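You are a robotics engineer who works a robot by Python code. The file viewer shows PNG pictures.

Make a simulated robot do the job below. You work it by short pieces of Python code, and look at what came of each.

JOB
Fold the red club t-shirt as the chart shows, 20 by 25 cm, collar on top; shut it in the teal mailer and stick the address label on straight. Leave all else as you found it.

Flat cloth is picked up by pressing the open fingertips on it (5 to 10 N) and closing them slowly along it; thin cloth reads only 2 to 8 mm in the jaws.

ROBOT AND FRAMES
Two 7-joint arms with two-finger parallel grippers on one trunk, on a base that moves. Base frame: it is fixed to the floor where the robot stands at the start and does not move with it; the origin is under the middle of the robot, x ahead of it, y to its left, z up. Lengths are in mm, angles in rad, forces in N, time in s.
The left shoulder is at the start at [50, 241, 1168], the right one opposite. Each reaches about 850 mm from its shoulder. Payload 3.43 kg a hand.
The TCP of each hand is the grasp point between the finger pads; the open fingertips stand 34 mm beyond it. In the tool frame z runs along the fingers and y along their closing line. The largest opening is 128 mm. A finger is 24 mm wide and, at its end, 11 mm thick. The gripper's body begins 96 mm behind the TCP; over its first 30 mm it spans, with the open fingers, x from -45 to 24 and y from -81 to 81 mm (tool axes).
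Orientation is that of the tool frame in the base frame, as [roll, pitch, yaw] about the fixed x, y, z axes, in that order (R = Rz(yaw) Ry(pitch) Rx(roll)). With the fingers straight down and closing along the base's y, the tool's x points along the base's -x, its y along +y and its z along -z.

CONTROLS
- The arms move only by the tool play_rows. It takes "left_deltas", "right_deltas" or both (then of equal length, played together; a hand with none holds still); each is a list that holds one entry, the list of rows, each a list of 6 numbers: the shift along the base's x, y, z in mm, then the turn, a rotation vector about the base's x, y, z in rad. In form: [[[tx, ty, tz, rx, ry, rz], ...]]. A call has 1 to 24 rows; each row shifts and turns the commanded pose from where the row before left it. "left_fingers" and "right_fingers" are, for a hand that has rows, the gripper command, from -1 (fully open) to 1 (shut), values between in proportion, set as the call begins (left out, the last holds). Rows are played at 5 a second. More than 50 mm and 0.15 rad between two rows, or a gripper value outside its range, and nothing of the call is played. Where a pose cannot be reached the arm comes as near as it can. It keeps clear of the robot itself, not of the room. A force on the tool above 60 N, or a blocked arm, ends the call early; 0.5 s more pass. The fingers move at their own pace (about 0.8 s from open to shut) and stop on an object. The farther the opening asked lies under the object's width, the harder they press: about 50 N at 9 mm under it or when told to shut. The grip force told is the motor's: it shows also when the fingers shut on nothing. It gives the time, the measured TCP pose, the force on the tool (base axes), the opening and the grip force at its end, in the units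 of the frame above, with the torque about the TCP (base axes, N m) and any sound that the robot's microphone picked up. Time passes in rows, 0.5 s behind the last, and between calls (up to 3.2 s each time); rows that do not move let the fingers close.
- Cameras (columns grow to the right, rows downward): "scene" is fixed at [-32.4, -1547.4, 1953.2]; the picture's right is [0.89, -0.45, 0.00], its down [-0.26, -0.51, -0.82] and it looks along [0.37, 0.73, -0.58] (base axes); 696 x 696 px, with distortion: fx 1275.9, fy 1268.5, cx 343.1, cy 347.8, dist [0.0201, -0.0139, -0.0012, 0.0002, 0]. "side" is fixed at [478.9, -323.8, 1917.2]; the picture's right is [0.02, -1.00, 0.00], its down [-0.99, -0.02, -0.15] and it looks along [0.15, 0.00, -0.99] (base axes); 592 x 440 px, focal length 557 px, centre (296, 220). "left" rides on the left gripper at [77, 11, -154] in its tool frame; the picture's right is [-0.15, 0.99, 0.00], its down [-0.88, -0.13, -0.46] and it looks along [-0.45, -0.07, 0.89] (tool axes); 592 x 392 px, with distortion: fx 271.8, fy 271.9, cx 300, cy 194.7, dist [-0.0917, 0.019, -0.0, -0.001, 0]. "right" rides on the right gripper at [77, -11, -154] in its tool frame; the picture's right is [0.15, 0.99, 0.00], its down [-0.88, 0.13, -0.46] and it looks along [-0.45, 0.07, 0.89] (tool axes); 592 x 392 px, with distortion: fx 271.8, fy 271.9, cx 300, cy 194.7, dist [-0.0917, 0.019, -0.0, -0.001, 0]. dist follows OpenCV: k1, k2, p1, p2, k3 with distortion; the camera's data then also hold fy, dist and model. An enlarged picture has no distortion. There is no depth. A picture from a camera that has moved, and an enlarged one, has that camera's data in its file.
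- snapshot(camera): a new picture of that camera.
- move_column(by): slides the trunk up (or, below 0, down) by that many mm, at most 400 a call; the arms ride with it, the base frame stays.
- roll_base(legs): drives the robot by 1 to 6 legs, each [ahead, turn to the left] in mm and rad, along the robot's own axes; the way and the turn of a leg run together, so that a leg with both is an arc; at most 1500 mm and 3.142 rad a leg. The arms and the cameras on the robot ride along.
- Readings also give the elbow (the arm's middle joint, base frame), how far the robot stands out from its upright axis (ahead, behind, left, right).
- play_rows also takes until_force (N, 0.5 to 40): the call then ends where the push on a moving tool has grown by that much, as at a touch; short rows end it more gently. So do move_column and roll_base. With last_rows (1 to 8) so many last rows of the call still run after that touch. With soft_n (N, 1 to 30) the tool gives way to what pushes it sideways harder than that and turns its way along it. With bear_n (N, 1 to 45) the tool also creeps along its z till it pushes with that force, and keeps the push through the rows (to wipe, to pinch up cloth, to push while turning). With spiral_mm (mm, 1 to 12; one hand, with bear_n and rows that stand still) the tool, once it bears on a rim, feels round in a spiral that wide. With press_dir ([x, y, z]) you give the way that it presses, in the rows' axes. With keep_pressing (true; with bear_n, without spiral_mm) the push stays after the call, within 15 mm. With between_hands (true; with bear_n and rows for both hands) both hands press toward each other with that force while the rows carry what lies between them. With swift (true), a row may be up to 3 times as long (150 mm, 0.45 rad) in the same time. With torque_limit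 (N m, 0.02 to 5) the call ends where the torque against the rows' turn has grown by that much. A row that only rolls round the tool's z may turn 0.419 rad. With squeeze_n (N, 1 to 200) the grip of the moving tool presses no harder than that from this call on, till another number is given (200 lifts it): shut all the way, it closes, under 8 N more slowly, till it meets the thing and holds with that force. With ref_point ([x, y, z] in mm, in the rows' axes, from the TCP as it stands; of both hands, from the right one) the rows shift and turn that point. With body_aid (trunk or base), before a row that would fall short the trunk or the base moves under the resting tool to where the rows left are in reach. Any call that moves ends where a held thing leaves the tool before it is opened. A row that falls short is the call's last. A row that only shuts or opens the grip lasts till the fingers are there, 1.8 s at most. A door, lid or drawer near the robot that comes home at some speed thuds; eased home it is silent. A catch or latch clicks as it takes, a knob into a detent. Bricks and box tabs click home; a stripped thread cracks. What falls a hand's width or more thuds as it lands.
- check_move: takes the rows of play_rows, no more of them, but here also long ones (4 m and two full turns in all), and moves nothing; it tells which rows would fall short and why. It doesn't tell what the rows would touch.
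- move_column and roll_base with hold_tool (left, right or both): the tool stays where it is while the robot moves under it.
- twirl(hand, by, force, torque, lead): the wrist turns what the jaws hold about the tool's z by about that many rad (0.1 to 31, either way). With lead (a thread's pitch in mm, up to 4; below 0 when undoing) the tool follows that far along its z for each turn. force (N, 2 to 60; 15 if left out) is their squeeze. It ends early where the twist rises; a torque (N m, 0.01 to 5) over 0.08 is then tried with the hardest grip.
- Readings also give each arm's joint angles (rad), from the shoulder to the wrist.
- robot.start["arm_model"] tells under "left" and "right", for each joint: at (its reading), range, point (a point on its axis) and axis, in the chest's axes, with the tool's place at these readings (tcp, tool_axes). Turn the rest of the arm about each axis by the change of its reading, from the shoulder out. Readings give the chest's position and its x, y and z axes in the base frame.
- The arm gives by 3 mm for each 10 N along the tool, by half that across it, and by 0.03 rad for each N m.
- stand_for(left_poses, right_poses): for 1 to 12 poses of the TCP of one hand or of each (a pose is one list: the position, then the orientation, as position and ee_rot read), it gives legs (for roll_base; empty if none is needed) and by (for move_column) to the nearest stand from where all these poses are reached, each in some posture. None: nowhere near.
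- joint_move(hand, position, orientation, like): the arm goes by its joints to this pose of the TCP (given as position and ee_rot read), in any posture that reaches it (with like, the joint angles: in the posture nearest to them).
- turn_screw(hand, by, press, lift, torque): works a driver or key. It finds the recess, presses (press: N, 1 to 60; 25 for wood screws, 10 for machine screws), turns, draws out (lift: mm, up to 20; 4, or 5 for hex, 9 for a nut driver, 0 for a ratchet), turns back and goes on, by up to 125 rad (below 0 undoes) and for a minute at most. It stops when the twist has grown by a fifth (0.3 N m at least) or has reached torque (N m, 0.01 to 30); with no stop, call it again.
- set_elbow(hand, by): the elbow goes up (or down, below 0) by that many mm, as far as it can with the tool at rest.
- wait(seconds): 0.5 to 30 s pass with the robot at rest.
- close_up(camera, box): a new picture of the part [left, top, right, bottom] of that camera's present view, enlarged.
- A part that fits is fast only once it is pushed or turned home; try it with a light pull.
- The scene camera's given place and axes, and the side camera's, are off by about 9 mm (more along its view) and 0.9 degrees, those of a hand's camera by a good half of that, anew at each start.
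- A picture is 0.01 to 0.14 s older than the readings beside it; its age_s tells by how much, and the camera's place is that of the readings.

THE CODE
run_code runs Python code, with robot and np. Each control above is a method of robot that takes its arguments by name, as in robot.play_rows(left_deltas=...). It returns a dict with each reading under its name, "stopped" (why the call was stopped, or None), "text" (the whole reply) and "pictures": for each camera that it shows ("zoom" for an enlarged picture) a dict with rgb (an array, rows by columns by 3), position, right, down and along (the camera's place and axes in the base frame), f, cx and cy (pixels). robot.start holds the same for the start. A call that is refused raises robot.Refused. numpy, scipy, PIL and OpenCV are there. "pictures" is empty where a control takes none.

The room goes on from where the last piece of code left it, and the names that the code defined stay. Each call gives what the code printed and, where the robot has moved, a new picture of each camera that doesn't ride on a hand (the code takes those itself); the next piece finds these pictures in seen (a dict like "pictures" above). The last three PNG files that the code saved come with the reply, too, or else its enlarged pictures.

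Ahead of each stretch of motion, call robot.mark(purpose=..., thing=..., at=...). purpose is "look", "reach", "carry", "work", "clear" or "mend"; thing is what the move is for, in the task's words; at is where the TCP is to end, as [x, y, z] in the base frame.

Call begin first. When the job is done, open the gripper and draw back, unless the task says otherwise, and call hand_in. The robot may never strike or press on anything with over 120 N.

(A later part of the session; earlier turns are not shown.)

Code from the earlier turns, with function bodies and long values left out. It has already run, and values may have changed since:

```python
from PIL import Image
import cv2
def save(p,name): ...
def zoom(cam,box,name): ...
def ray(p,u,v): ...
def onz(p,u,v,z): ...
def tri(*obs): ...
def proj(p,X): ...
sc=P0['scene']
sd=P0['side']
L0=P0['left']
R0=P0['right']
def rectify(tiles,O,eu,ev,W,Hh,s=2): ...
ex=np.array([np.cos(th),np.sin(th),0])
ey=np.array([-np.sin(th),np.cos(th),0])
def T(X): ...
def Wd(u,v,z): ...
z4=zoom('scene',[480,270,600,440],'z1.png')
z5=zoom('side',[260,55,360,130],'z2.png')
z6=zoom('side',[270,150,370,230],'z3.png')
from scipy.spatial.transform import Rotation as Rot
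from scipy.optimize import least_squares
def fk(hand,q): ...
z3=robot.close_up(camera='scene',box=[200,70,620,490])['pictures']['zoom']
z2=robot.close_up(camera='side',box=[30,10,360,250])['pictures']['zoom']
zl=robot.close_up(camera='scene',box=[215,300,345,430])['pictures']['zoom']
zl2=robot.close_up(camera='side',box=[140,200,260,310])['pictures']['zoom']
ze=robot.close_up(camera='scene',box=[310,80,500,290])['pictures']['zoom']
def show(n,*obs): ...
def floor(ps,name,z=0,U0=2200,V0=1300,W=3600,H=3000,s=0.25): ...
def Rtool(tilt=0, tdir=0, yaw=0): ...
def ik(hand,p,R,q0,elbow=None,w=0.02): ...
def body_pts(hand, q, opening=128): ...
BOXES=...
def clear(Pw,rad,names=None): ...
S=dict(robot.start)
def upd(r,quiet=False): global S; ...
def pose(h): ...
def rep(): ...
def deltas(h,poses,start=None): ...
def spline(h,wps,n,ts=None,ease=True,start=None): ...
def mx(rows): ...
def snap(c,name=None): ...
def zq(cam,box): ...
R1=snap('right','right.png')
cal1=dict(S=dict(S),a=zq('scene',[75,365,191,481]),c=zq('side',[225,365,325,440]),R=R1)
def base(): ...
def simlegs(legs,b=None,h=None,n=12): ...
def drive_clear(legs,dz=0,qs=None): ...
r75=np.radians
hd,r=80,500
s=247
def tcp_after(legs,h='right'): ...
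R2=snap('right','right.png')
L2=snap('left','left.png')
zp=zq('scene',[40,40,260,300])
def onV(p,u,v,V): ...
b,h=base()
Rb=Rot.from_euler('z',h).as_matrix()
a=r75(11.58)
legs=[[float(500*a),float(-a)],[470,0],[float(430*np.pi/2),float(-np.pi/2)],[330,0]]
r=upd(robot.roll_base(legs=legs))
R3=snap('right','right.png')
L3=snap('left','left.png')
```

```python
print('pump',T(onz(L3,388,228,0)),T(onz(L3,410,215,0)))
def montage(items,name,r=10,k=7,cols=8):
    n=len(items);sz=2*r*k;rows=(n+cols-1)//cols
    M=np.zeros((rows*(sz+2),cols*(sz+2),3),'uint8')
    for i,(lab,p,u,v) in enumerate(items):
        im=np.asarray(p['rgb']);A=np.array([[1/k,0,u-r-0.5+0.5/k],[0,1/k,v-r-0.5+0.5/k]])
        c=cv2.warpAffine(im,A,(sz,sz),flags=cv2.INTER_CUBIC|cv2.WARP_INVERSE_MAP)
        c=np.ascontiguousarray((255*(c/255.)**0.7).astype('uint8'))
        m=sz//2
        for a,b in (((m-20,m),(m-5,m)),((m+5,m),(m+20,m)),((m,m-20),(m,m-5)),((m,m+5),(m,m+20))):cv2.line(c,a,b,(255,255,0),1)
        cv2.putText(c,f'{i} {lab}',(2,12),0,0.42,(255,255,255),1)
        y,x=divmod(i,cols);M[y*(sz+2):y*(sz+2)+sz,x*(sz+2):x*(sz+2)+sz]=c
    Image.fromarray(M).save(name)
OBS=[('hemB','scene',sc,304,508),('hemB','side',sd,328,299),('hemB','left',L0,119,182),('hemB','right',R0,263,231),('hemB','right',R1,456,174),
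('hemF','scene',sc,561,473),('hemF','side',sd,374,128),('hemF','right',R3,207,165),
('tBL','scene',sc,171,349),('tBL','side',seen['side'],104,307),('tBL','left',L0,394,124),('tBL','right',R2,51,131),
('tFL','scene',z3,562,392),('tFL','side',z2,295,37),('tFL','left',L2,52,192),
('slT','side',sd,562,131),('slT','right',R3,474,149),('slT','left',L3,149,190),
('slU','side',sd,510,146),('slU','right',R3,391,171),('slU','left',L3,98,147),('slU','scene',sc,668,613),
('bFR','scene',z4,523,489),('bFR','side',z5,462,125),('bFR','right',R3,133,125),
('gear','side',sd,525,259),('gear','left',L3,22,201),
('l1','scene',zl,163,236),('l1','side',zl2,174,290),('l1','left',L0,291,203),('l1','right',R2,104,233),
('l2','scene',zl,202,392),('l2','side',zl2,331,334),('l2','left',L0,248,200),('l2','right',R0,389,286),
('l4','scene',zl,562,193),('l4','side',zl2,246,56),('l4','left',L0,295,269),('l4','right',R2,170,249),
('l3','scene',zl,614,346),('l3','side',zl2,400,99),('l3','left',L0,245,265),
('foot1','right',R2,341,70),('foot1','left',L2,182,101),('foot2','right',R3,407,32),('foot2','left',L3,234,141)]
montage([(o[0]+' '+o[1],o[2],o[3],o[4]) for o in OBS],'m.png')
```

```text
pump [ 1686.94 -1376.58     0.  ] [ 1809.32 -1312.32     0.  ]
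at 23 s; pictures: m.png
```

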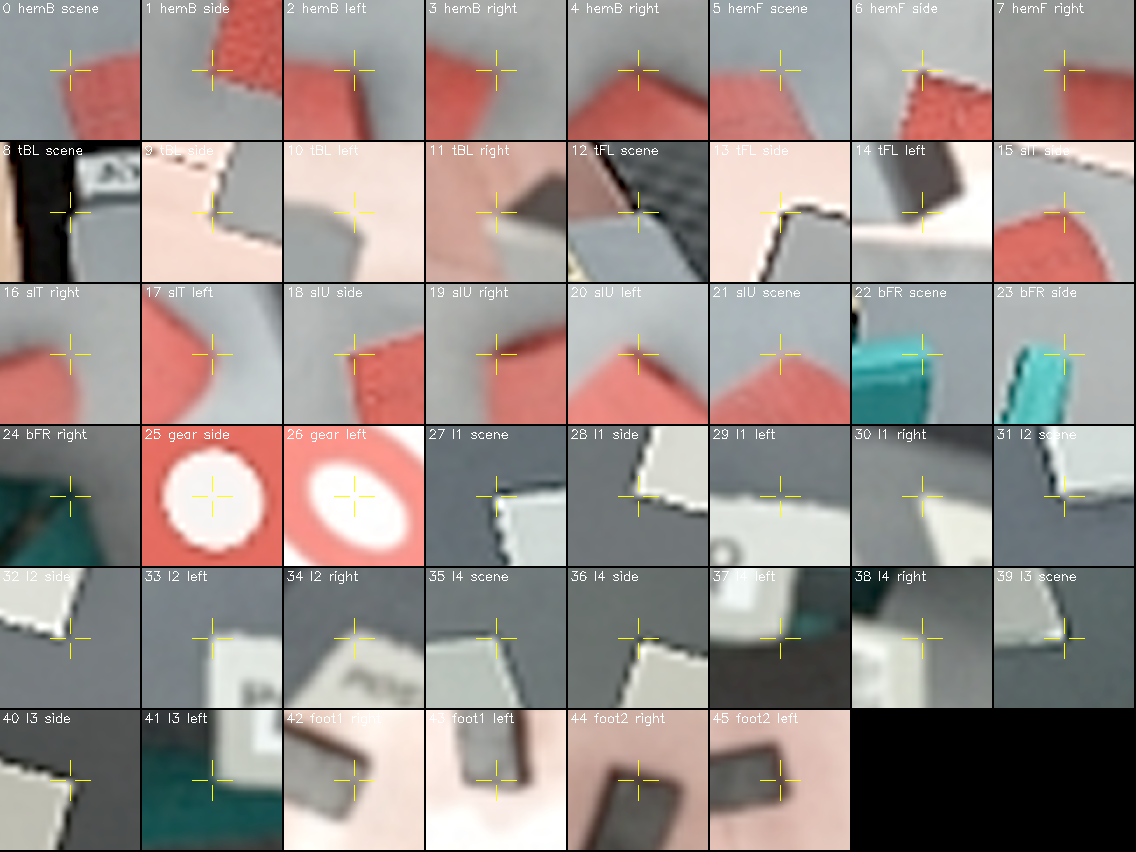

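```python
corr={0:(-1.4,1),1:(-.9,1.1),2:(0,-.5),3:(.1,-.8),4:(0,-.3),5:(.3,.4),6:(-1.1,.4),7:(-.8,0),8:(-.3,-.7),9:(-.4,2),10:(2,2),11:(-2,.9),12:(.9,.3),13:(.9,-1),14:None,15:(1.1,-.6),16:(-.3,-1.5),17:(.3,-1.2),18:(-1.1,-.3),19:(-1.7,-.3),20:(-1.1,-1.3),21:(.3,-.7),22:(1.4,-1.5),23:(.3,-1.3),24:(.3,-2),25:(.1,.4),26:(.6,1.4),29:None,30:(-.6,0),32:(-1,-.3),33:(-.3,-1),34:(-.3,-1.3),37:None,38:(.4,-1),40:(.5,.4),41:(0,.4),42:(.5,1.4),43:(-.3,.9),44:(1.3,-.6),45:(.7,-1.1)}
OB=[]
for i,o in enumerate(OBS):
    c=corr.get(i,(0,0))
    if c is not None:OB.append((o[0],o[1],o[2],o[3]+c[0],o[4]+c[1]))
OB+= [('earR','scene',ze,348,572),('earR','side',z6,403,226),('wingR','scene',ze,338,608),('wingR','side',z6,346,226),('wingRr','scene',ze,303,519),('wingRr','side',z6,131,162),('wingLr','scene',ze,155,210),('wingLr','side',z2,131,217),('bFL','scene',z4,251,44),('bFL','side',z2,289,56)]
def toolpt(Sx,h,x): return np.array(Sx[h+'_position'])+Rot.from_euler('xyz',Sx[h+'_ee_rot']).as_matrix()@np.array(x,float)
KN=[]
for ys,(u,v) in ((-1,(281,641)),(1,(551,557))):
    c=[toolpt(cal1['S'],'right',[-11,s*30,34]) for s in (-1,1)];c.sort(key=lambda X:X[0])
    KN.append(('scene',cal1['a'],u,v,c[0 if ys<0 else 1]))
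KN.append(('side',cal1['c'],459,178,c[1]));KN.append(('side',cal1['c'],457,390,c[0]))
for k in KN:print(k[0],k[2:4],proj(k[1],k[4]))
CAMS=['scene','side','left','right'];CX={c:np.zeros(6) for c in CAMS}
def fix(p,c,x=None):
    x=CX[c] if x is None else x
    A=np.array([p['right'],p['down'],p['along']],float).T
    q=dict(p);q['position']=np.array(p['position'])+A@x[:3];A=A@Rot.from_rotvec(x[3:]).as_matrix()
    q['right'],q['down'],q['along']=A.T;return q
def BA():
    names=sorted(set(o[0] for o in OB))
    X0=np.array([tri(*[(o[2],o[3],o[4]) for o in OB if o[0]==n])[0] for n in names])
    def f(v,det=False):
        cx={c:v[6*i:6*i+6]*[1,1,1,.001,.001,.001] for i,c in enumerate(CAMS)};X=v[24:].reshape(-1,3);r=[]
        for n,c,p,u,w in OB:
            Xn=X[names.index(n)];d=np.linalg.norm(Xn-p['position']);sig=np.hypot(0.6,0.8*p['f']/d)
            r.append((proj(fix(p,c,cx[c]),Xn)-[u,w])/sig)
        for c,p,u,w,Xk in KN:
            d=np.linalg.norm(Xk-p['position']);r.append((proj(fix(p,c,cx[c]),Xk)-[u,w])/(1.5*p['f']/d))
        if det:return r
        for c in CAMS:
            s=1 if c in('scene','side') else .55
            r.append(cx[c]/(s*np.array([6,6,10,.01,.01,.01])))
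        zs=[X[names.index(n)][2] for n in ('tBL','tFL')];r.append([(zs[0]-zs[1])/1])
        zz=[X[names.index(n)][2] for n in ('hemB','hemF','slT','slU')];r.append((np.array(zz)-zs[0]-4)/2)
        return np.concatenate(r)
    s=least_squares(f,np.r_[np.zeros(24),X0.ravel()],loss='soft_l1')
    for i,c in enumerate(CAMS):CX[c]=s.x[6*i:6*i+6]*[1,1,1,.001,.001,.001];print(c,s.x[6*i:6*i+6])
    print('big',[(o[0],o[1],np.round(e,1).tolist()) for o,e in zip(OB+KN,f(s.x,True)) if np.linalg.norm(e)>1.8 and isinstance(o[1],str)],np.round(f(s.x,True)[len(OB):],1).tolist())
    PT=dict(zip(names,s.x[24:].reshape(-1,3)))
    for n in names:print(n,T(PT[n]).round(1))
    return PT
PT=BA()
```

```text
scene (281, 641) [226.17 592.15]
scene (551, 557) [497.15 508.08]
side (459, 178) [441.21 182.85]
side (457, 390) [437.76 395.32]
scene [-7.72  3.69 -8.48  9.45 -1.28 -0.17]
side [ 1.75 -5.24  3.84 -6.77 -2.51 10.02]
left [-1.67  4.01  2.33  1.4  -0.73  2.08]
right [-3.33 -2.11  4.48  1.24 -4.65 -9.48]
big [('slT', 'left', [1.2, 2.3]), ('bFR', 'scene', [8.6, 24.0]), ('bFR', 'right', [-21.5, 10.3])] [[-0.3, 0.3], [-0.4, 0.4], [-1.0, 0.4], [-0.9, 0.6]]
bFL [999.5 145.3 869.9]
bFR [1008.2 -156.4  843.2]
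earR [ 711.9 -209.9 1162.6]
foot1 [1000.2  133.1    1.8]
foot2 [ 976.1 -758.   -22.6]
gear [ 748.2 -608.7  803.4]
hemB [ 571.  -248.   803.6]
hemF [ 933.9 -252.5  803.7]
l1 [542.7  51.2 876.7]
l2 [541.7 -24.  875.3]
l3 [655.8 -25.9 875. ]
l4 [657.   50.9 874.3]
slT [1029.7 -630.6  803.3]
slU [ 968.8 -530.1  803.9]
tBL [439.4 175.7 799.3]
tFL [1055.5  167.2  798.9]
wingLr [ 717.2  138.8 1146.6]
wingR [ 712.8 -196.1 1139.1]
wingRr [ 713.6 -138.7 1145.5]
at 23 s; pictures: none, as the robot has not moved
```

```python
OB=[o for o in OB if not(o[0]=='bFR' and o[1]=='right')]
PT=BA()
ZT=799.
SD=lambda p=None:fix(seen['side'] if p is None else p,'side')
def topview(ps,name,U0=1120,V0=-150,W=680,H=700,s=1.4,z=None,grid=50):
    z=ZT+4 if z is None else z
    a=np.ascontiguousarray(rectify(ps,Wd(U0,V0,z),-ey,-ex,W,H,s))
    for u in range(int(np.ceil((U0-H)/grid))*grid,U0+1,grid):
        y=int((U0-u)*s);cv2.putText(a,str(u),(0,y+4),0,0.4,(255,255,0),1)
        for v in range(int(np.ceil((V0-W)/grid))*grid,V0+1,grid):
            x=int((V0-v)*s);cv2.circle(a,(x,y),1,(0,255,255),-1)
    for v in range(int(np.ceil((V0-W)/grid))*grid,V0+1,grid):cv2.putText(a,str(v),(int((V0-v)*s)-18,12),0,0.4,(255,255,0),1)
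    Image.fromarray(a).save(name);return a
topview([fix(zq('side',[300,100,592,420]),'side')],'top.png')
topview([fix(L3,'left')],'top2.png')
print(T(onz(fix(R3,'right'),561,152,ZT)),T(onz(fix(R3,'right'),300,106,ZT)))
```

```text
scene [-8.16  4.63 -8.35 10.42 -1.3  -2.77]
side [ 1.3  -2.82  2.42 -4.32 -2.61  8.84]
left [-0.85  3.56  1.58  0.38 -1.39  2.06]
right [-1.78 -3.14  4.41 -0.58 -7.49 -8.49]
big [('slT', 'left', [1.3, 2.1])] [[-0.3, 0.2], [-0.3, 0.4], [-0.9, 0.3], [-0.9, 0.4]]
bFL [999.1 146.4 871.5]
bFR [ 997.1 -156.6  871.7]
earR [ 711.2 -209.5 1163.4]
foot1 [1003.9  124.9  -16.6]
foot2 [ 970.1 -763.1  -40.5]
gear [ 748.8 -608.2  804.4]
hemB [ 570.9 -247.7  803.9]
hemF [ 934.4 -252.2  804.4]
l1 [542.3  51.8 876.9]
l2 [541.4 -23.6 875.5]
l3 [655.5 -25.4 875.7]
l4 [656.6  51.7 874.7]
slT [1030.4 -630.1  804.1]
slU [ 969.5 -529.5  804.8]
tBL [439.  176.4 799.6]
tFL [1055.6  169.   799.5]
wingLr [ 716.1  139.6 1147.4]
wingR [ 712.1 -195.8 1139.9]
wingRr [ 712.8 -138.3 1146.3]
[1044.82 -767.05  799.  ] [1049.86 -384.31  799.  ]
at 23 s; pictures: top.png, top2.png
```

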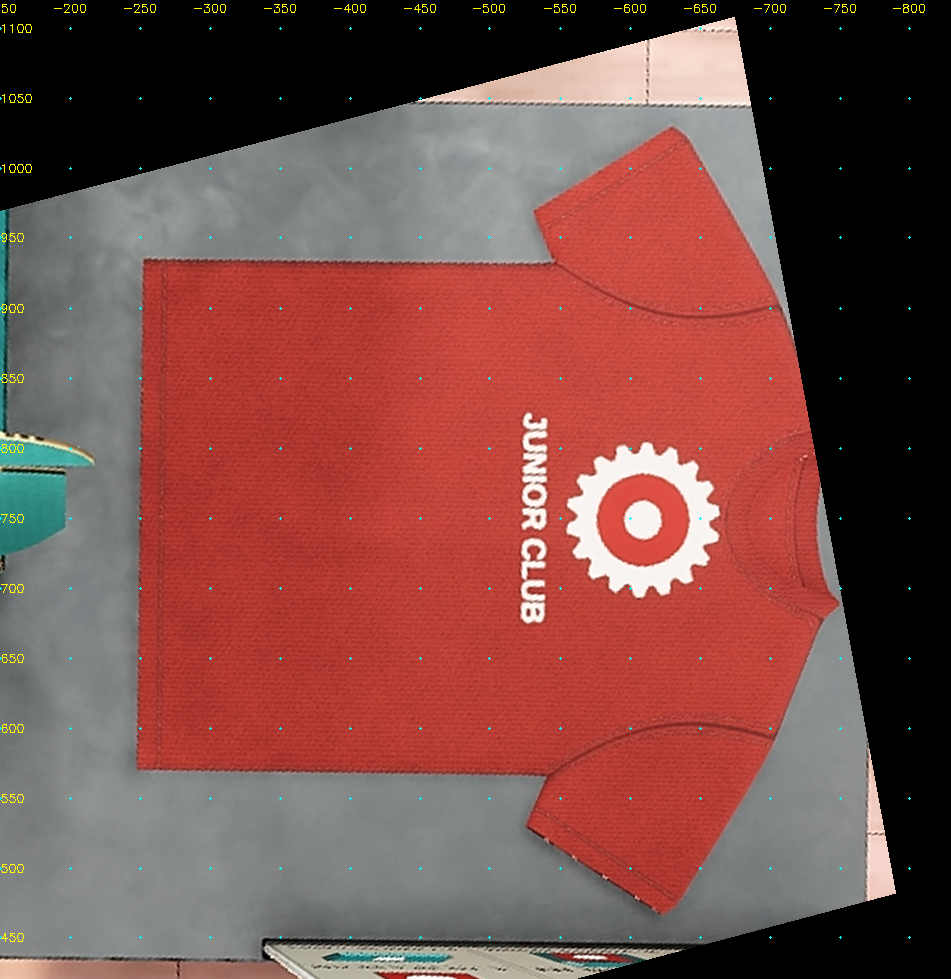

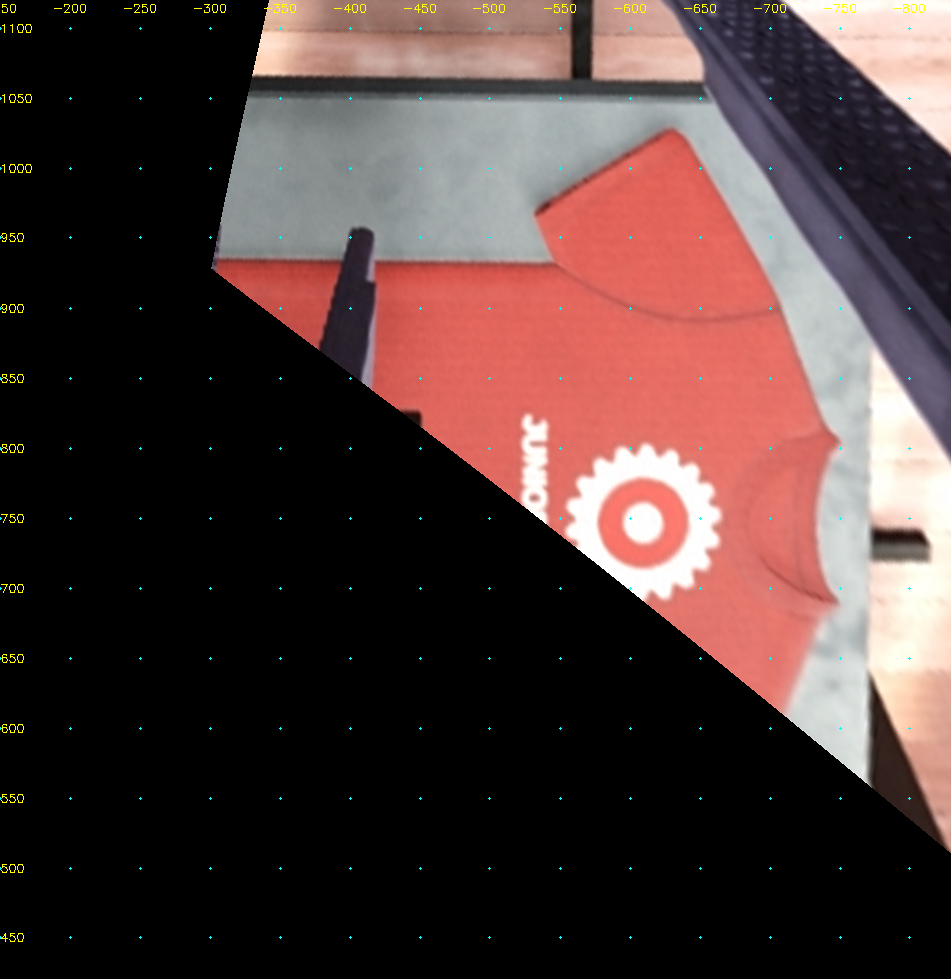

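```python
BOXES.update({'chart':([432,-770,790],[460,-335,1115]),'lid':([703,-215,790],[722,215,1225]),'disp':([505,-50,790],[660,80,880]),'table':([437,-772,755],[1055,177,ZT]),'box':([710,-158,790],[1002,150,874])})
def TH(): return np.degrees(base()[1])+14.5
a=r75(-180.5-TH())
legs=[[268,0],[float(-122*a),float(a)]]
drive_clear(legs)
robot.mark(purpose='reach',thing='red club t-shirt: face it at the front of the table',at=tcp_after(legs))
r=upd(robot.roll_base(legs=legs))
print(T(base()[0]),TH())
R4=snap('right','right.png');L4=snap('left','left.png')
```

```text
end [1284.11 -490.63    0.  ] -180.49999999999994 {'chart': 353, 'lid': 149, 'disp': 319, 'table': 118, 'box': 91, 'bench': 809, 'machines': 904, 'shelf': 1184, 'bike': 706}
t 28.8 stopped None base [1118.1, -800.8, 2.878] chest z 1223.5 out [480.0, 280.0, 290.0, 540.0]
  left T [ 850.3 -412.5 1093.2] F [ 1.5 -0.   0.5] w 127.9 g 0.1 elb [ 928. -700. 1288.] q [ 1.77 -0.03 -1.49  1.31  1.75 -1.7   1.36]
  right T [ 992.9 -178.4 1000. ] F [-0.2 -0.7  0.5] w 57.9 g 0.1 elb [1094.  -19. 1371.] q [ 2.44  0.88 -2.55  2.45 -1.5   1.37 -0.27]
[1282.99 -495.34    0.  ] 179.39725343865092
at 29 s; pictures: scene, side, right.png, left.png
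```

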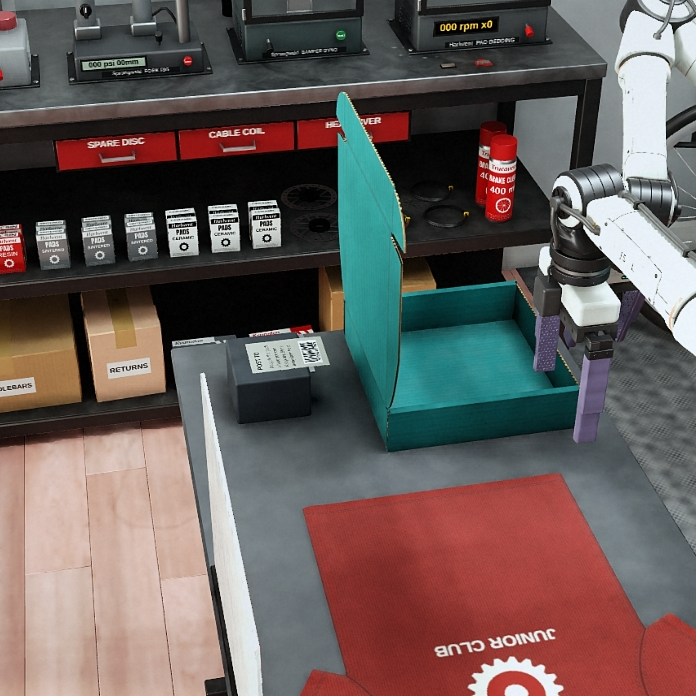

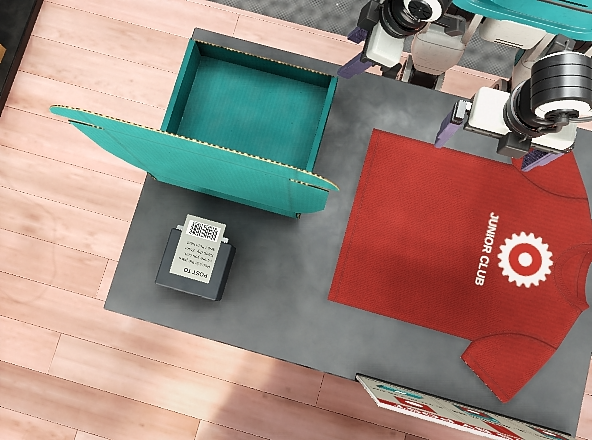

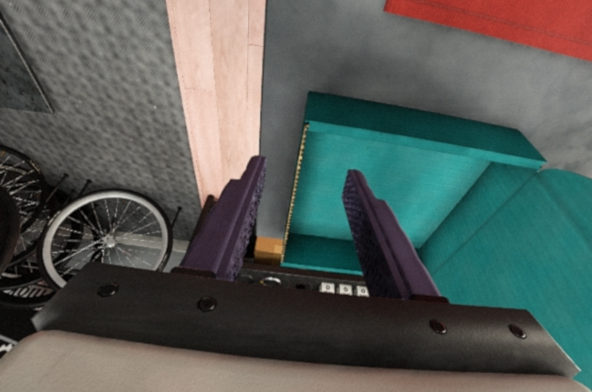

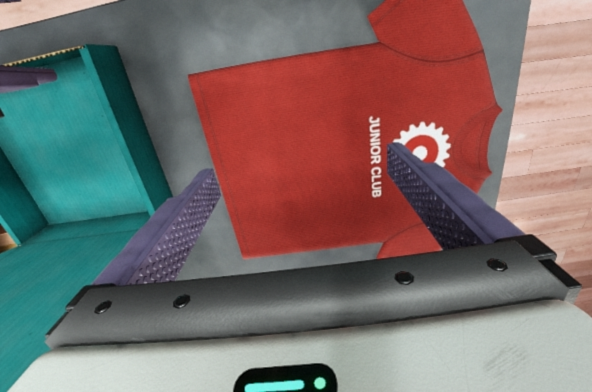

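```python
H0=np.radians(164.9)
def Rw(tilt=0,tdir=0,yaw=0): return Rot.from_euler('z',H0).as_matrix()@Rtool(tilt,tdir,yaw)
def fo(w): return float(np.clip(1-w/64,-1,1))
def chest(): return np.array(S['chest position'],float),np.array(S['chest axes'],float).T
def chestR(): return Rot.from_euler('z',base()[1]).as_matrix()
def simarm(h,poses,w=None,q=None):
    c=np.array(S['chest position'],float);Rc=chestR();q=np.array(S[h+'_joint angles']) if q is None else q;out=[]
    for p,R in poses:
        q,e,er,pts=ik(h,Rc.T@(p-c),Rc.T@R,q);P,r=body_pts(h,q,S[h+'_width'] if w is None else w);out.append((q,e,er,P@Rc.T+c,r))
    return out
def audit(Lp=None,Rp=None,names=('chart','lid','box','disp')):
    o={}
    for h,pp in (('left',Lp),('right',Rp)):
        if pp is None:continue
        o[h]=s=simarm(h,pp);mn={}
        for q,e,er,P,r in s:
            for k,v in clear(P,r,names).items():mn[k]=min(mn.get(k,1e9),round(v))
        print(h,'err',round(max(x[1] for x in s),1),mn,'qend',s[-1][0],'step',mx(deltas(h,pp)))
    if len(o)==2:print('arm-arm',round(min((np.linalg.norm(a[3][:,None]-b[3][None],axis=2)-a[4][:,None]-b[4][None]).min() for a,b in zip(o['left'],o['right']))))
    kw={}
    for h,pp in (('left',Lp),('right',Rp)):
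        if pp is not None:
            k=max(1,int(np.ceil(len(pp)/24)));sub=pp[::-1][::k][::-1];kw[h+'_deltas']=[deltas(h,sub)]
    try:print(robot.check_move(**kw)['text'])
    except robot.Refused as e:print('refused',e)
def go(Lp=None,Rp=None,lf=None,rf=None,quiet=False,**kw):
    D={h:deltas(h,pp) for h,pp in (('left',Lp),('right',Rp)) if pp is not None}
    n=len(next(iter(D.values())));k=int(np.ceil(n/24));cut=np.linspace(0,n,k+1).round().astype(int)
    for a,b in zip(cut[:-1],cut[1:]):
        args={h+'_deltas':[d[a:b]] for h,d in D.items()}
        if lf is not None:args['left_fingers']=lf
        if rf is not None:args['right_fingers']=rf
        r=upd(robot.play_rows(**args,**kw),True)
        if r['stopped']:break
    if not quiet:
        rep()
        ex_=[l for l in r['text'].split('\n') if not l.startswith(('left_','right_','time','trunk','robot x','stands','chest'))]
        if ex_:print(ex_)
    return r
def still(h,n): return [pose(h)]*n
Lp=spline('left',[(Wd(850,-660,960),Rw(0,0,-70)),(Wd(850,-706,860),Rw(0,0,-90))],17)
Rp=spline('right',[(Wd(945,-262,935),Rw(5,-90,-25)),(Wd(925,-286,860),Rw(0,0,0))],17)
audit(Lp,Rp)
```

```text
left err 0.0 {'chart': 299, 'lid': 162, 'disp': 395, 'box': 264} qend [ 1.36  0.83 -1.71  1.84  1.35 -1.32 -0.53] step (np.float64(28.4), np.float64(0.123))
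right err 0.0 {'chart': 414, 'lid': 155, 'disp': 291, 'box': 66} qend [ 1.9   0.67 -2.44  2.1  -1.68  0.88 -1.78] step (np.float64(15.4), np.float64(0.128))
arm-arm 96
every row is in reach
at 29 s; pictures: scene, side
```

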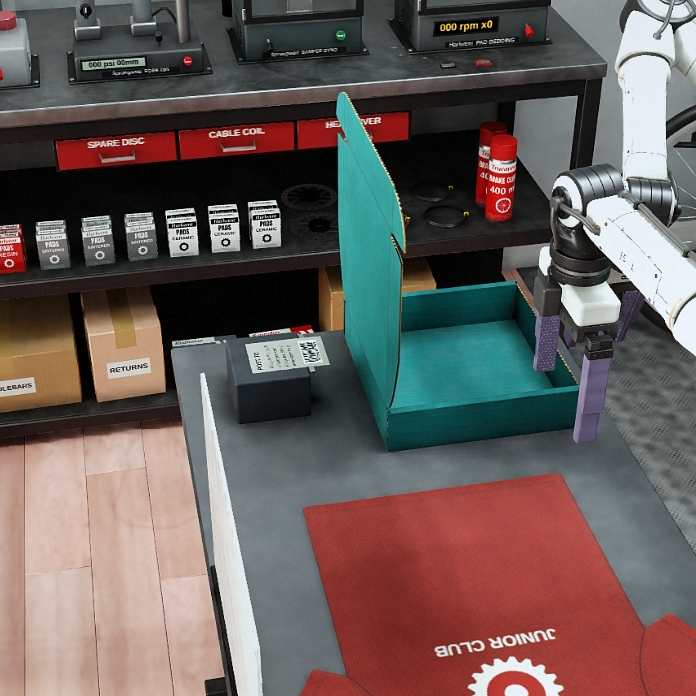

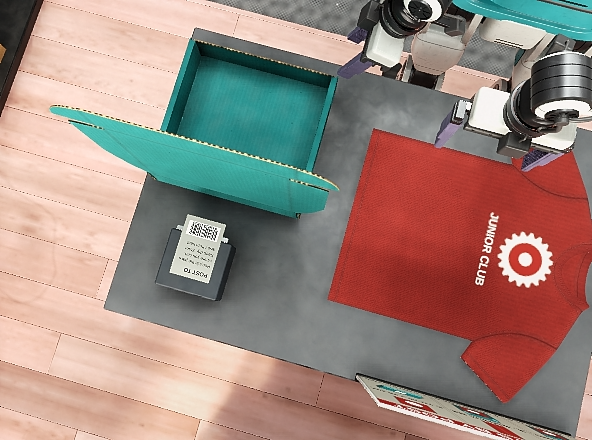

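```python
robot.mark(purpose='reach',thing='red club t-shirt: near shoulder and hem corner',at=Rp[-1][0].round().tolist())
go(Lp,Rp,lf=fo(50),rf=fo(45))
R5=snap('right','right.png');L5=snap('left','left.png')
def marks(p,c,h,name,z=None,k=2):
    # draw the fingertips' footprints on the table plane
    z=ZT+4 if z is None else z
    im=cv2.resize(np.asarray(p['rgb']),None,fx=k,fy=k,interpolation=cv2.INTER_CUBIC);P,R=pose(h);w=S[h+'_width']/2
    for s in (-1,1):
        Q=np.array([P+R@[x,s*y,34] for x,y in ((-12,w),(12,w),(12,w+11),(-12,w+11))])
        cv2.polylines(im,[(proj(fix(p,c),Q)*k).astype('int32')],True,(0,255,255),1)
        Q[:,2]=z;cv2.polylines(im,[(proj(fix(p,c),Q)*k).astype('int32')],True,(0,255,0),1)
    Image.fromarray(im).save(name)
marks(L5,'left','left','left.png');marks(R5,'right','right','right.png')
```

```text
t 32.7 stopped None base [1118.0, -800.8, 2.878] chest z 1222.6 out [500.0, 280.0, 520.0, 520.0]
  left T [ 849.7 -705.8  859.2] F [ 0.   0.2 -0.3] w 50.1 g 0.1 elb [1011. -948. 1169.] q [ 1.33  0.84 -1.68  1.84  1.34 -1.34 -0.54]
  right T [ 925.  -286.   859.4] F [-0.3  0.9  0. ] w 44.9 g 0.1 elb [1012.  -37. 1238.] q [ 1.69  0.81 -2.17  2.1  -1.78  1.09 -1.82]
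["left joints allow a turn about the tool's z of: [2.443, -3.491]", "right joints allow a turn about the tool's z of: [4.887, -1.222]"]
at 33 s; pictures: scene, side, left.png, right.png
```

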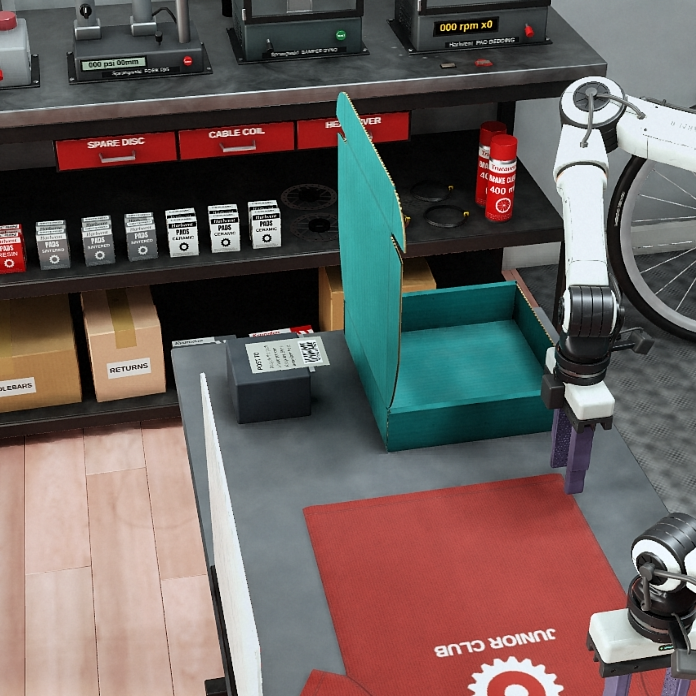

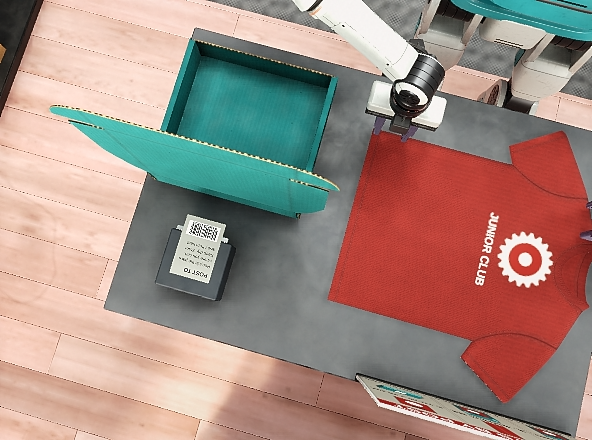

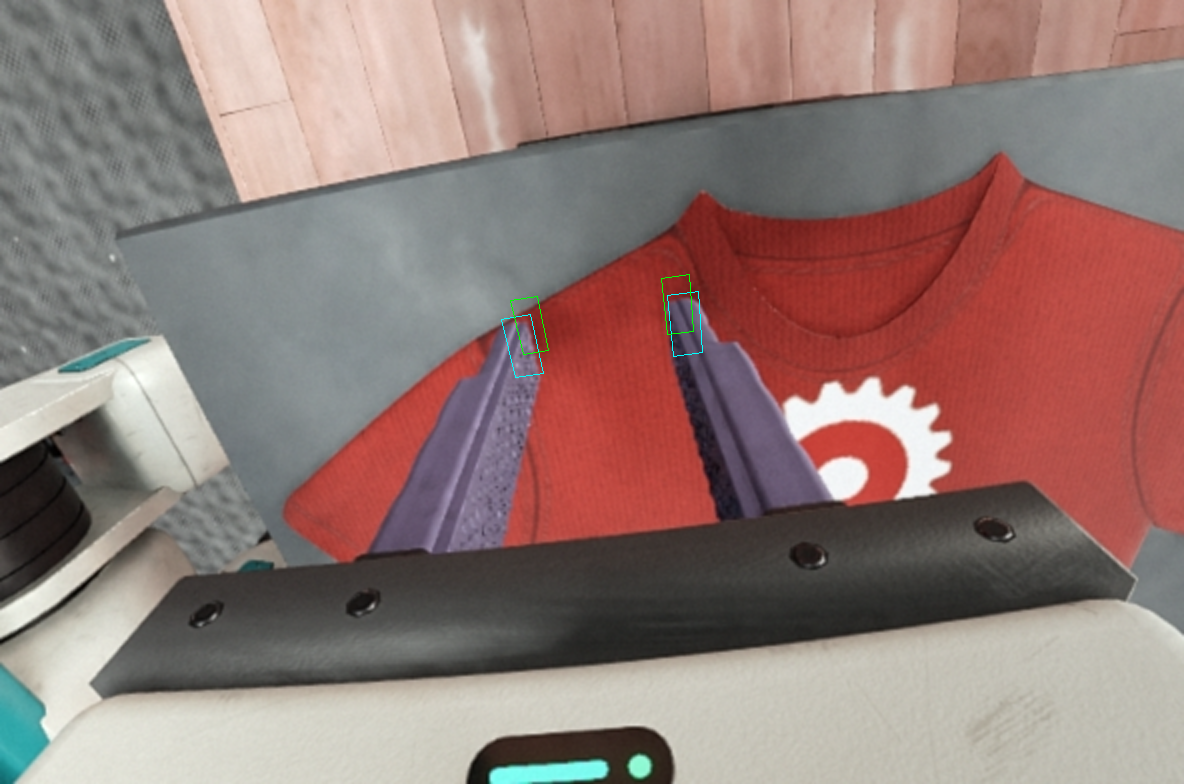

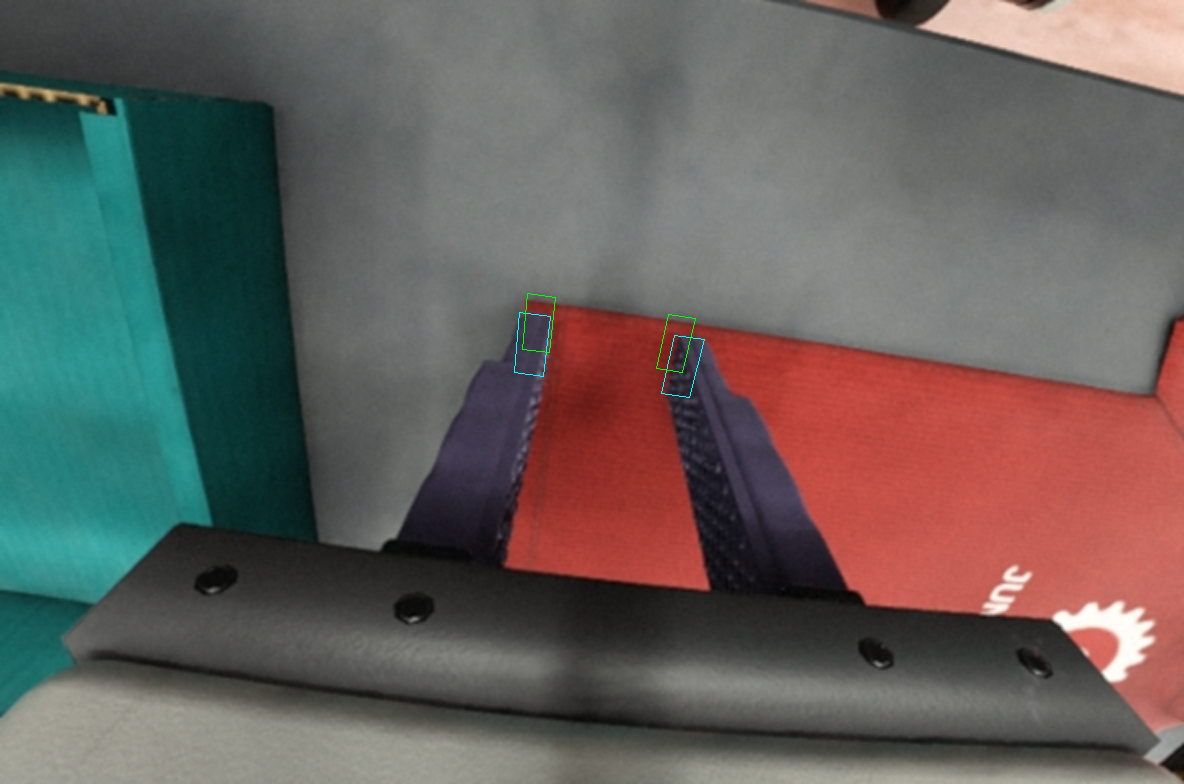

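```python
def shift(h,du=0,dv=0,dz=0,n=1,ease=True):
    p,R=pose(h);return spline(h,[(p+Wd(du,dv,dz),R)],n,ease=ease)
robot.mark(purpose='reach',thing='red club t-shirt: press the fingertips on shoulder and hem corner',at=Wd(924,-288,835).round().tolist())
go(shift('left',0,-1,-16,3),shift('right',-1,-2,-16,3),quiet=True)
go(still('left',5),still('right',5),bear_n=7,keep_pressing=True)
```

```text
t 34.8 stopped None base [1118.1, -800.8, 2.878] chest z 1223.0 out [500.0, 280.0, 520.0, 520.0]
  left T [ 849.3 -706.6  836. ] F [ 1.8 -0.1  7.8] w 50.1 g 0.1 elb [1011. -944. 1158.] q [ 1.29  0.82 -1.7   1.8   1.3  -1.3  -0.55]
  right T [ 923.9 -288.2  835.7] F [0.8 1.4 7.2] w 44.9 g 0.0 elb [1006.  -44. 1225.] q [ 1.63  0.77 -2.18  2.06 -1.83  1.05 -1.8 ]
["left joints allow a turn about the tool's z of: [2.443, -3.665]", "right joints allow a turn about the tool's z of: [4.887, -1.222]"]
at 35 s; pictures: scene, side
```

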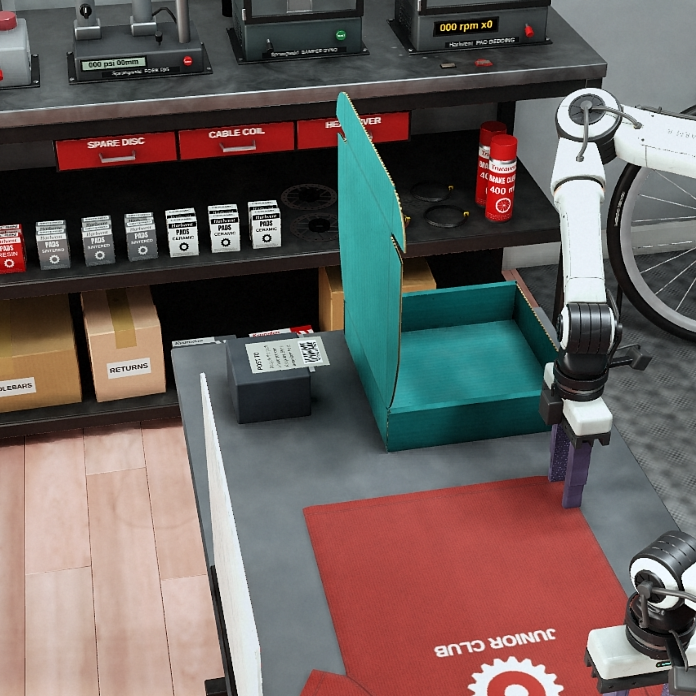

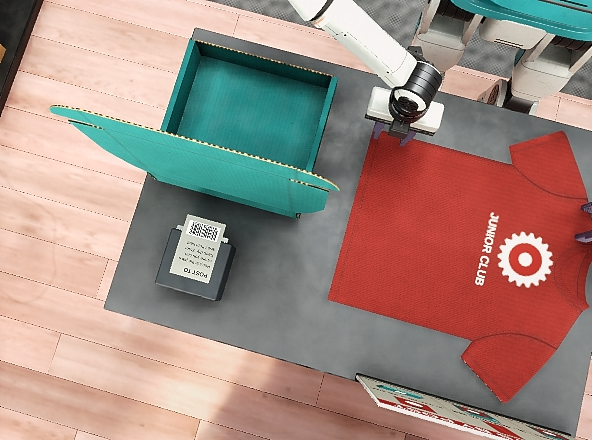

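```python
robot.mark(purpose='work',thing='red club t-shirt: pinch shoulder and hem corner',at=pose('right')[0].round().tolist())
go(still('left',8),still('right',8),lf=1,rf=1,bear_n=7,squeeze_n=25)
def hz(box=(170,70,430,270)):
    a=zq('left',list(box));b=zq('right',list(box));Image.fromarray(np.hstack([a['rgb'],b['rgb']])).save('hands.png');return a,b
hz();zoom('scene',[500,420,640,560],'z1.png');
```

```text
t 38.8 stopped None base [1118.0, -800.8, 2.878] chest z 1222.7 out [500.0, 280.0, 520.0, 520.0]
  left T [ 849.3 -706.3  836.1] F [-0.5  0.6  6.2] w 4.2 g 25.3 elb [1012. -946. 1158.] q [ 1.29  0.83 -1.69  1.81  1.3  -1.29 -0.55]
  right T [ 923.3 -288.4  835.9] F [-0.8 -0.4  7.2] w 3.8 g 28.3 elb [1007.  -42. 1225.] q [ 1.63  0.78 -2.18  2.06 -1.82  1.05 -1.81]
["left joints allow a turn about the tool's z of: [2.443, -3.665]", "right joints allow a turn about the tool's z of: [4.887, -1.222]"]
z1.png (696, 696, 3) {'position': array([  -32.4, -1547.4,  1953.2]), 'right': array([ 0.89, -0.45,  0.  ]), 'down': array([-0.26, -0.51, -0.82]), 'along': array([ 0.37,  0.73, -0.58]), 'f': 6309.1, 'cx': -773.1, 'cy': -359.4, 'age_s': 0.024}
at 39 s; pictures: scene, side, hands.png, z1.png
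```

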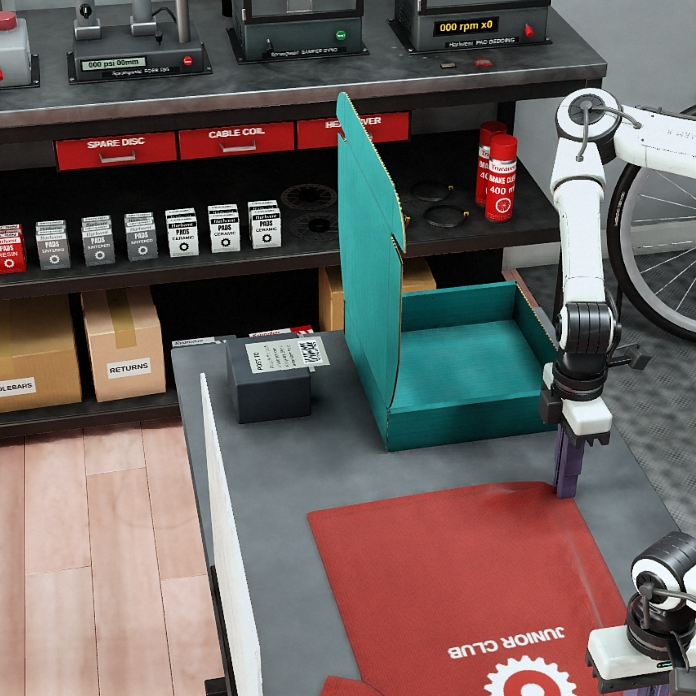

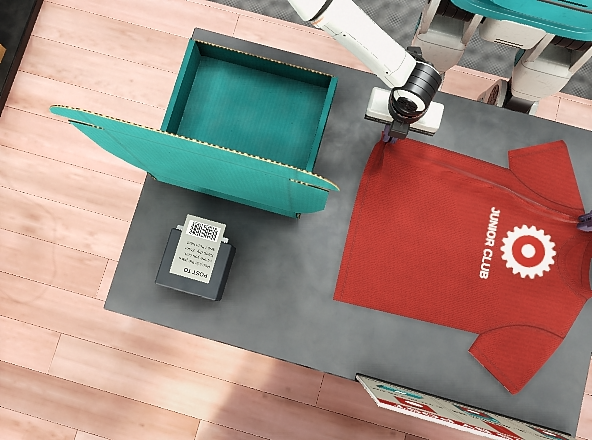

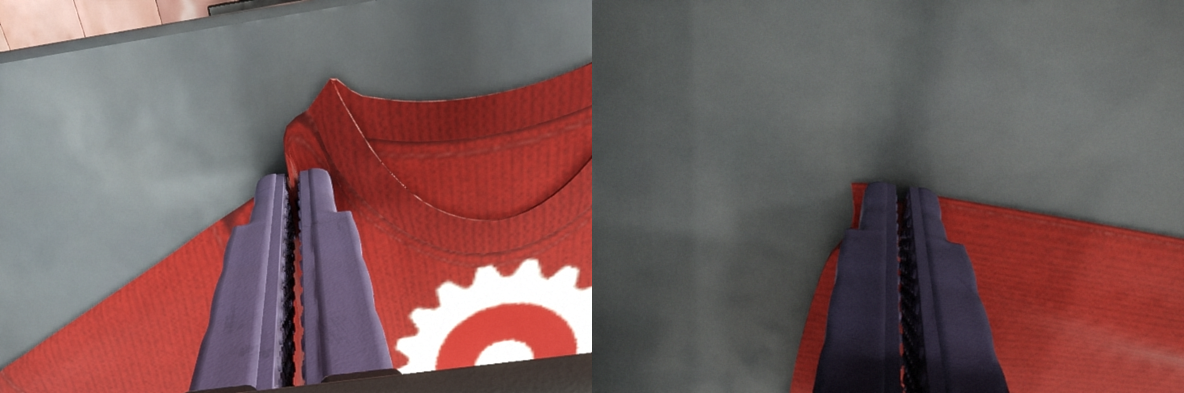

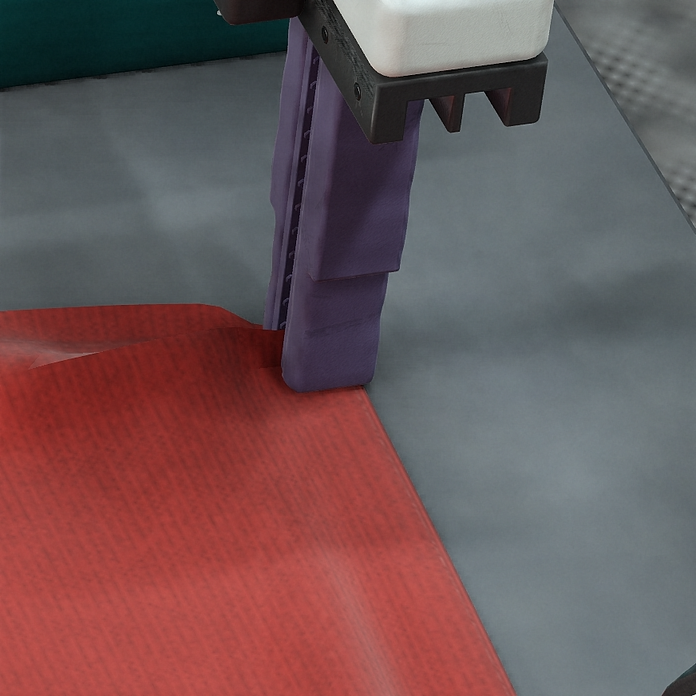

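```python
L1=[(Wd(852,-705,960),Rw(0,0,-90))];R1_=[(Wd(900,-290,1010),Rw(0,0,0))]
Lt=[(Wd(900,-705,1080),Rw(0,0,-90)),(Wd(1030,-705,1210),Rw(0,0,-90))];Rt=[(Wd(915,-290,1150),Rw(0,0,0)),(Wd(1030,-290,1280),Rw(0,0,0))]
audit(spline('left',L1+Lt,20),spline('right',R1_+Rt,20))
robot.mark(purpose='work',thing='red club t-shirt: lift it to turn it face down',at=R1_[0][0].round().tolist())
go(spline('left',L1,8),spline('right',R1_,8))
hz((0,0,592,392));
```

```text
left err 0.0 {'chart': 300, 'lid': 446, 'disp': 627, 'box': 506} qend [ 2.08  0.97 -1.2   2.24  2.34 -1.95 -0.09] step (np.float64(29.4), np.float64(0.002))
right err 0.0 {'chart': 390, 'lid': 130, 'disp': 286, 'box': 84} qend [ 2.56  0.87 -1.6   2.01 -0.65  1.91 -1.84] step (np.float64(32.9), np.float64(0.001))
arm-arm 275
every row is in reach
t 40.9 stopped None base [1118.0, -800.8, 2.878] chest z 1224.2 out [490.0, 280.0, 530.0, 530.0]
  left T [ 852.4 -705.6  956.5] F [-0.3  1.  -0.3] w 4.0 g 25.0 elb [1015. -957. 1204.] q [ 1.48  0.88 -1.55  1.93  1.49 -1.54 -0.52]
  right T [ 900.4 -289.7 1007.4] F [-0.9 -0.9 -0.1] w 3.6 g 28.2 elb [1035.  -28. 1301.] q [ 1.96  0.85 -1.96  2.1  -1.39  1.37 -1.96]
["left joints allow a turn about the tool's z of: [2.443, -3.491]", "right joints allow a turn about the tool's z of: [5.061, -1.047]"]
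at 41 s; pictures: scene, side, hands.png
```

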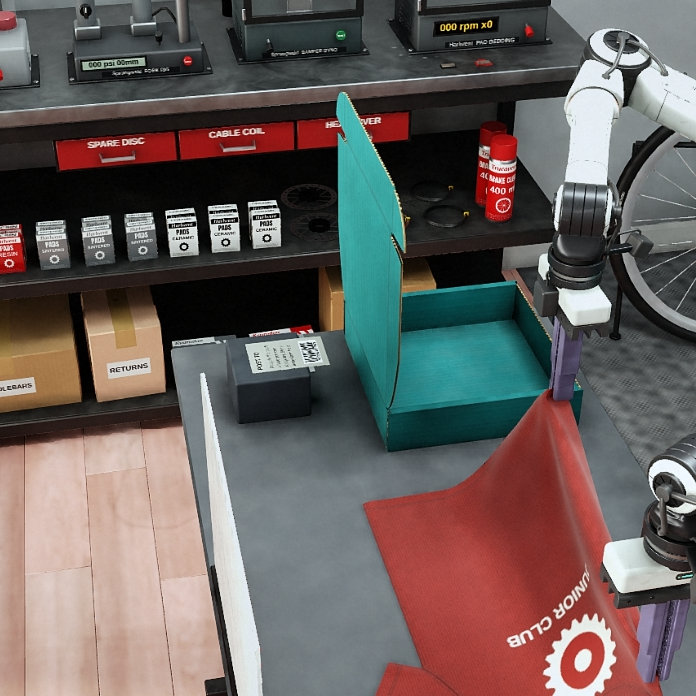

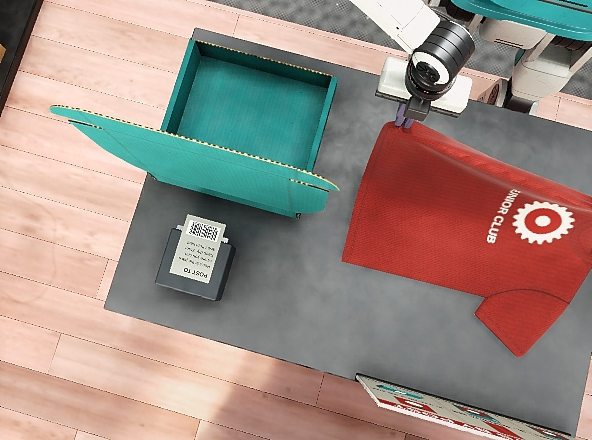

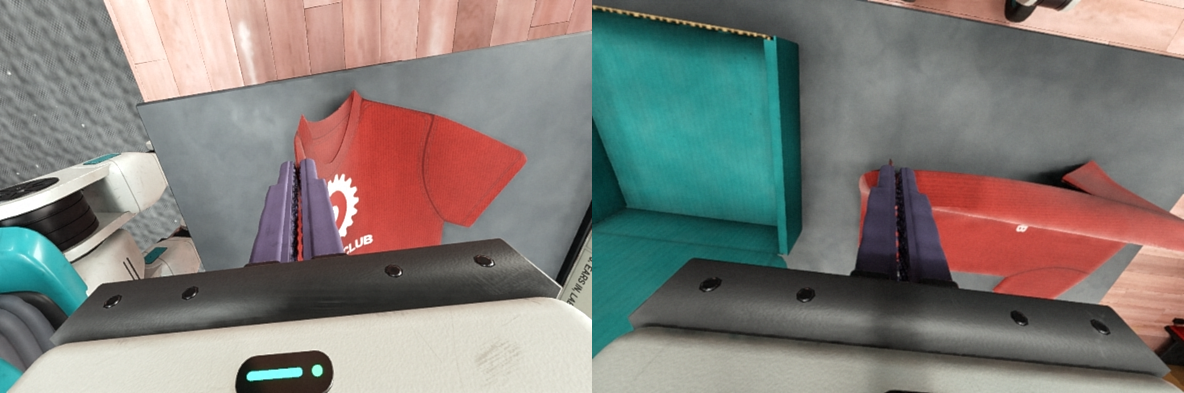

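```python
robot.mark(purpose='work',thing='red club t-shirt: lift it to turn it face down',at=Rt[-1][0].round().tolist())
Lt=[(Wd(905,-705,1085),Rw(0,0,-90)),(Wd(1030,-705,1215),Rw(0,0,-90))];Rt=[(Wd(920,-291,1150),Rw(0,0,0)),(Wd(1030,-291,1283),Rw(0,0,0))]
go(spline('left',Lt,13),spline('right',Rt,13))
hz((0,0,592,392));
```

```text
t 44.0 stopped None base [1118.0, -800.8, 2.878] chest z 1223.3 out [320.0, 280.0, 550.0, 520.0]
  left T [1029.8 -704.2 1215. ] F [ 0.6  0.7 -0.4] w 4.0 g 25.1 elb [1069. -977. 1331.] q [ 2.13  0.97 -1.25  2.23  2.36 -1.94 -0.1 ]
  right T [1030.3 -291.2 1282.6] F [ 0.6 -0.   0.2] w 3.6 g 27.6 elb [1119.  -28. 1405.] q [ 2.56  0.86 -1.6   2.   -0.65  1.91 -1.84]
["left joints allow a turn about the tool's z of: [2.967, -3.491]", "right joints allow a turn about the tool's z of: [5.061, -1.222]"]
at 44 s; pictures: scene, side, hands.png
```

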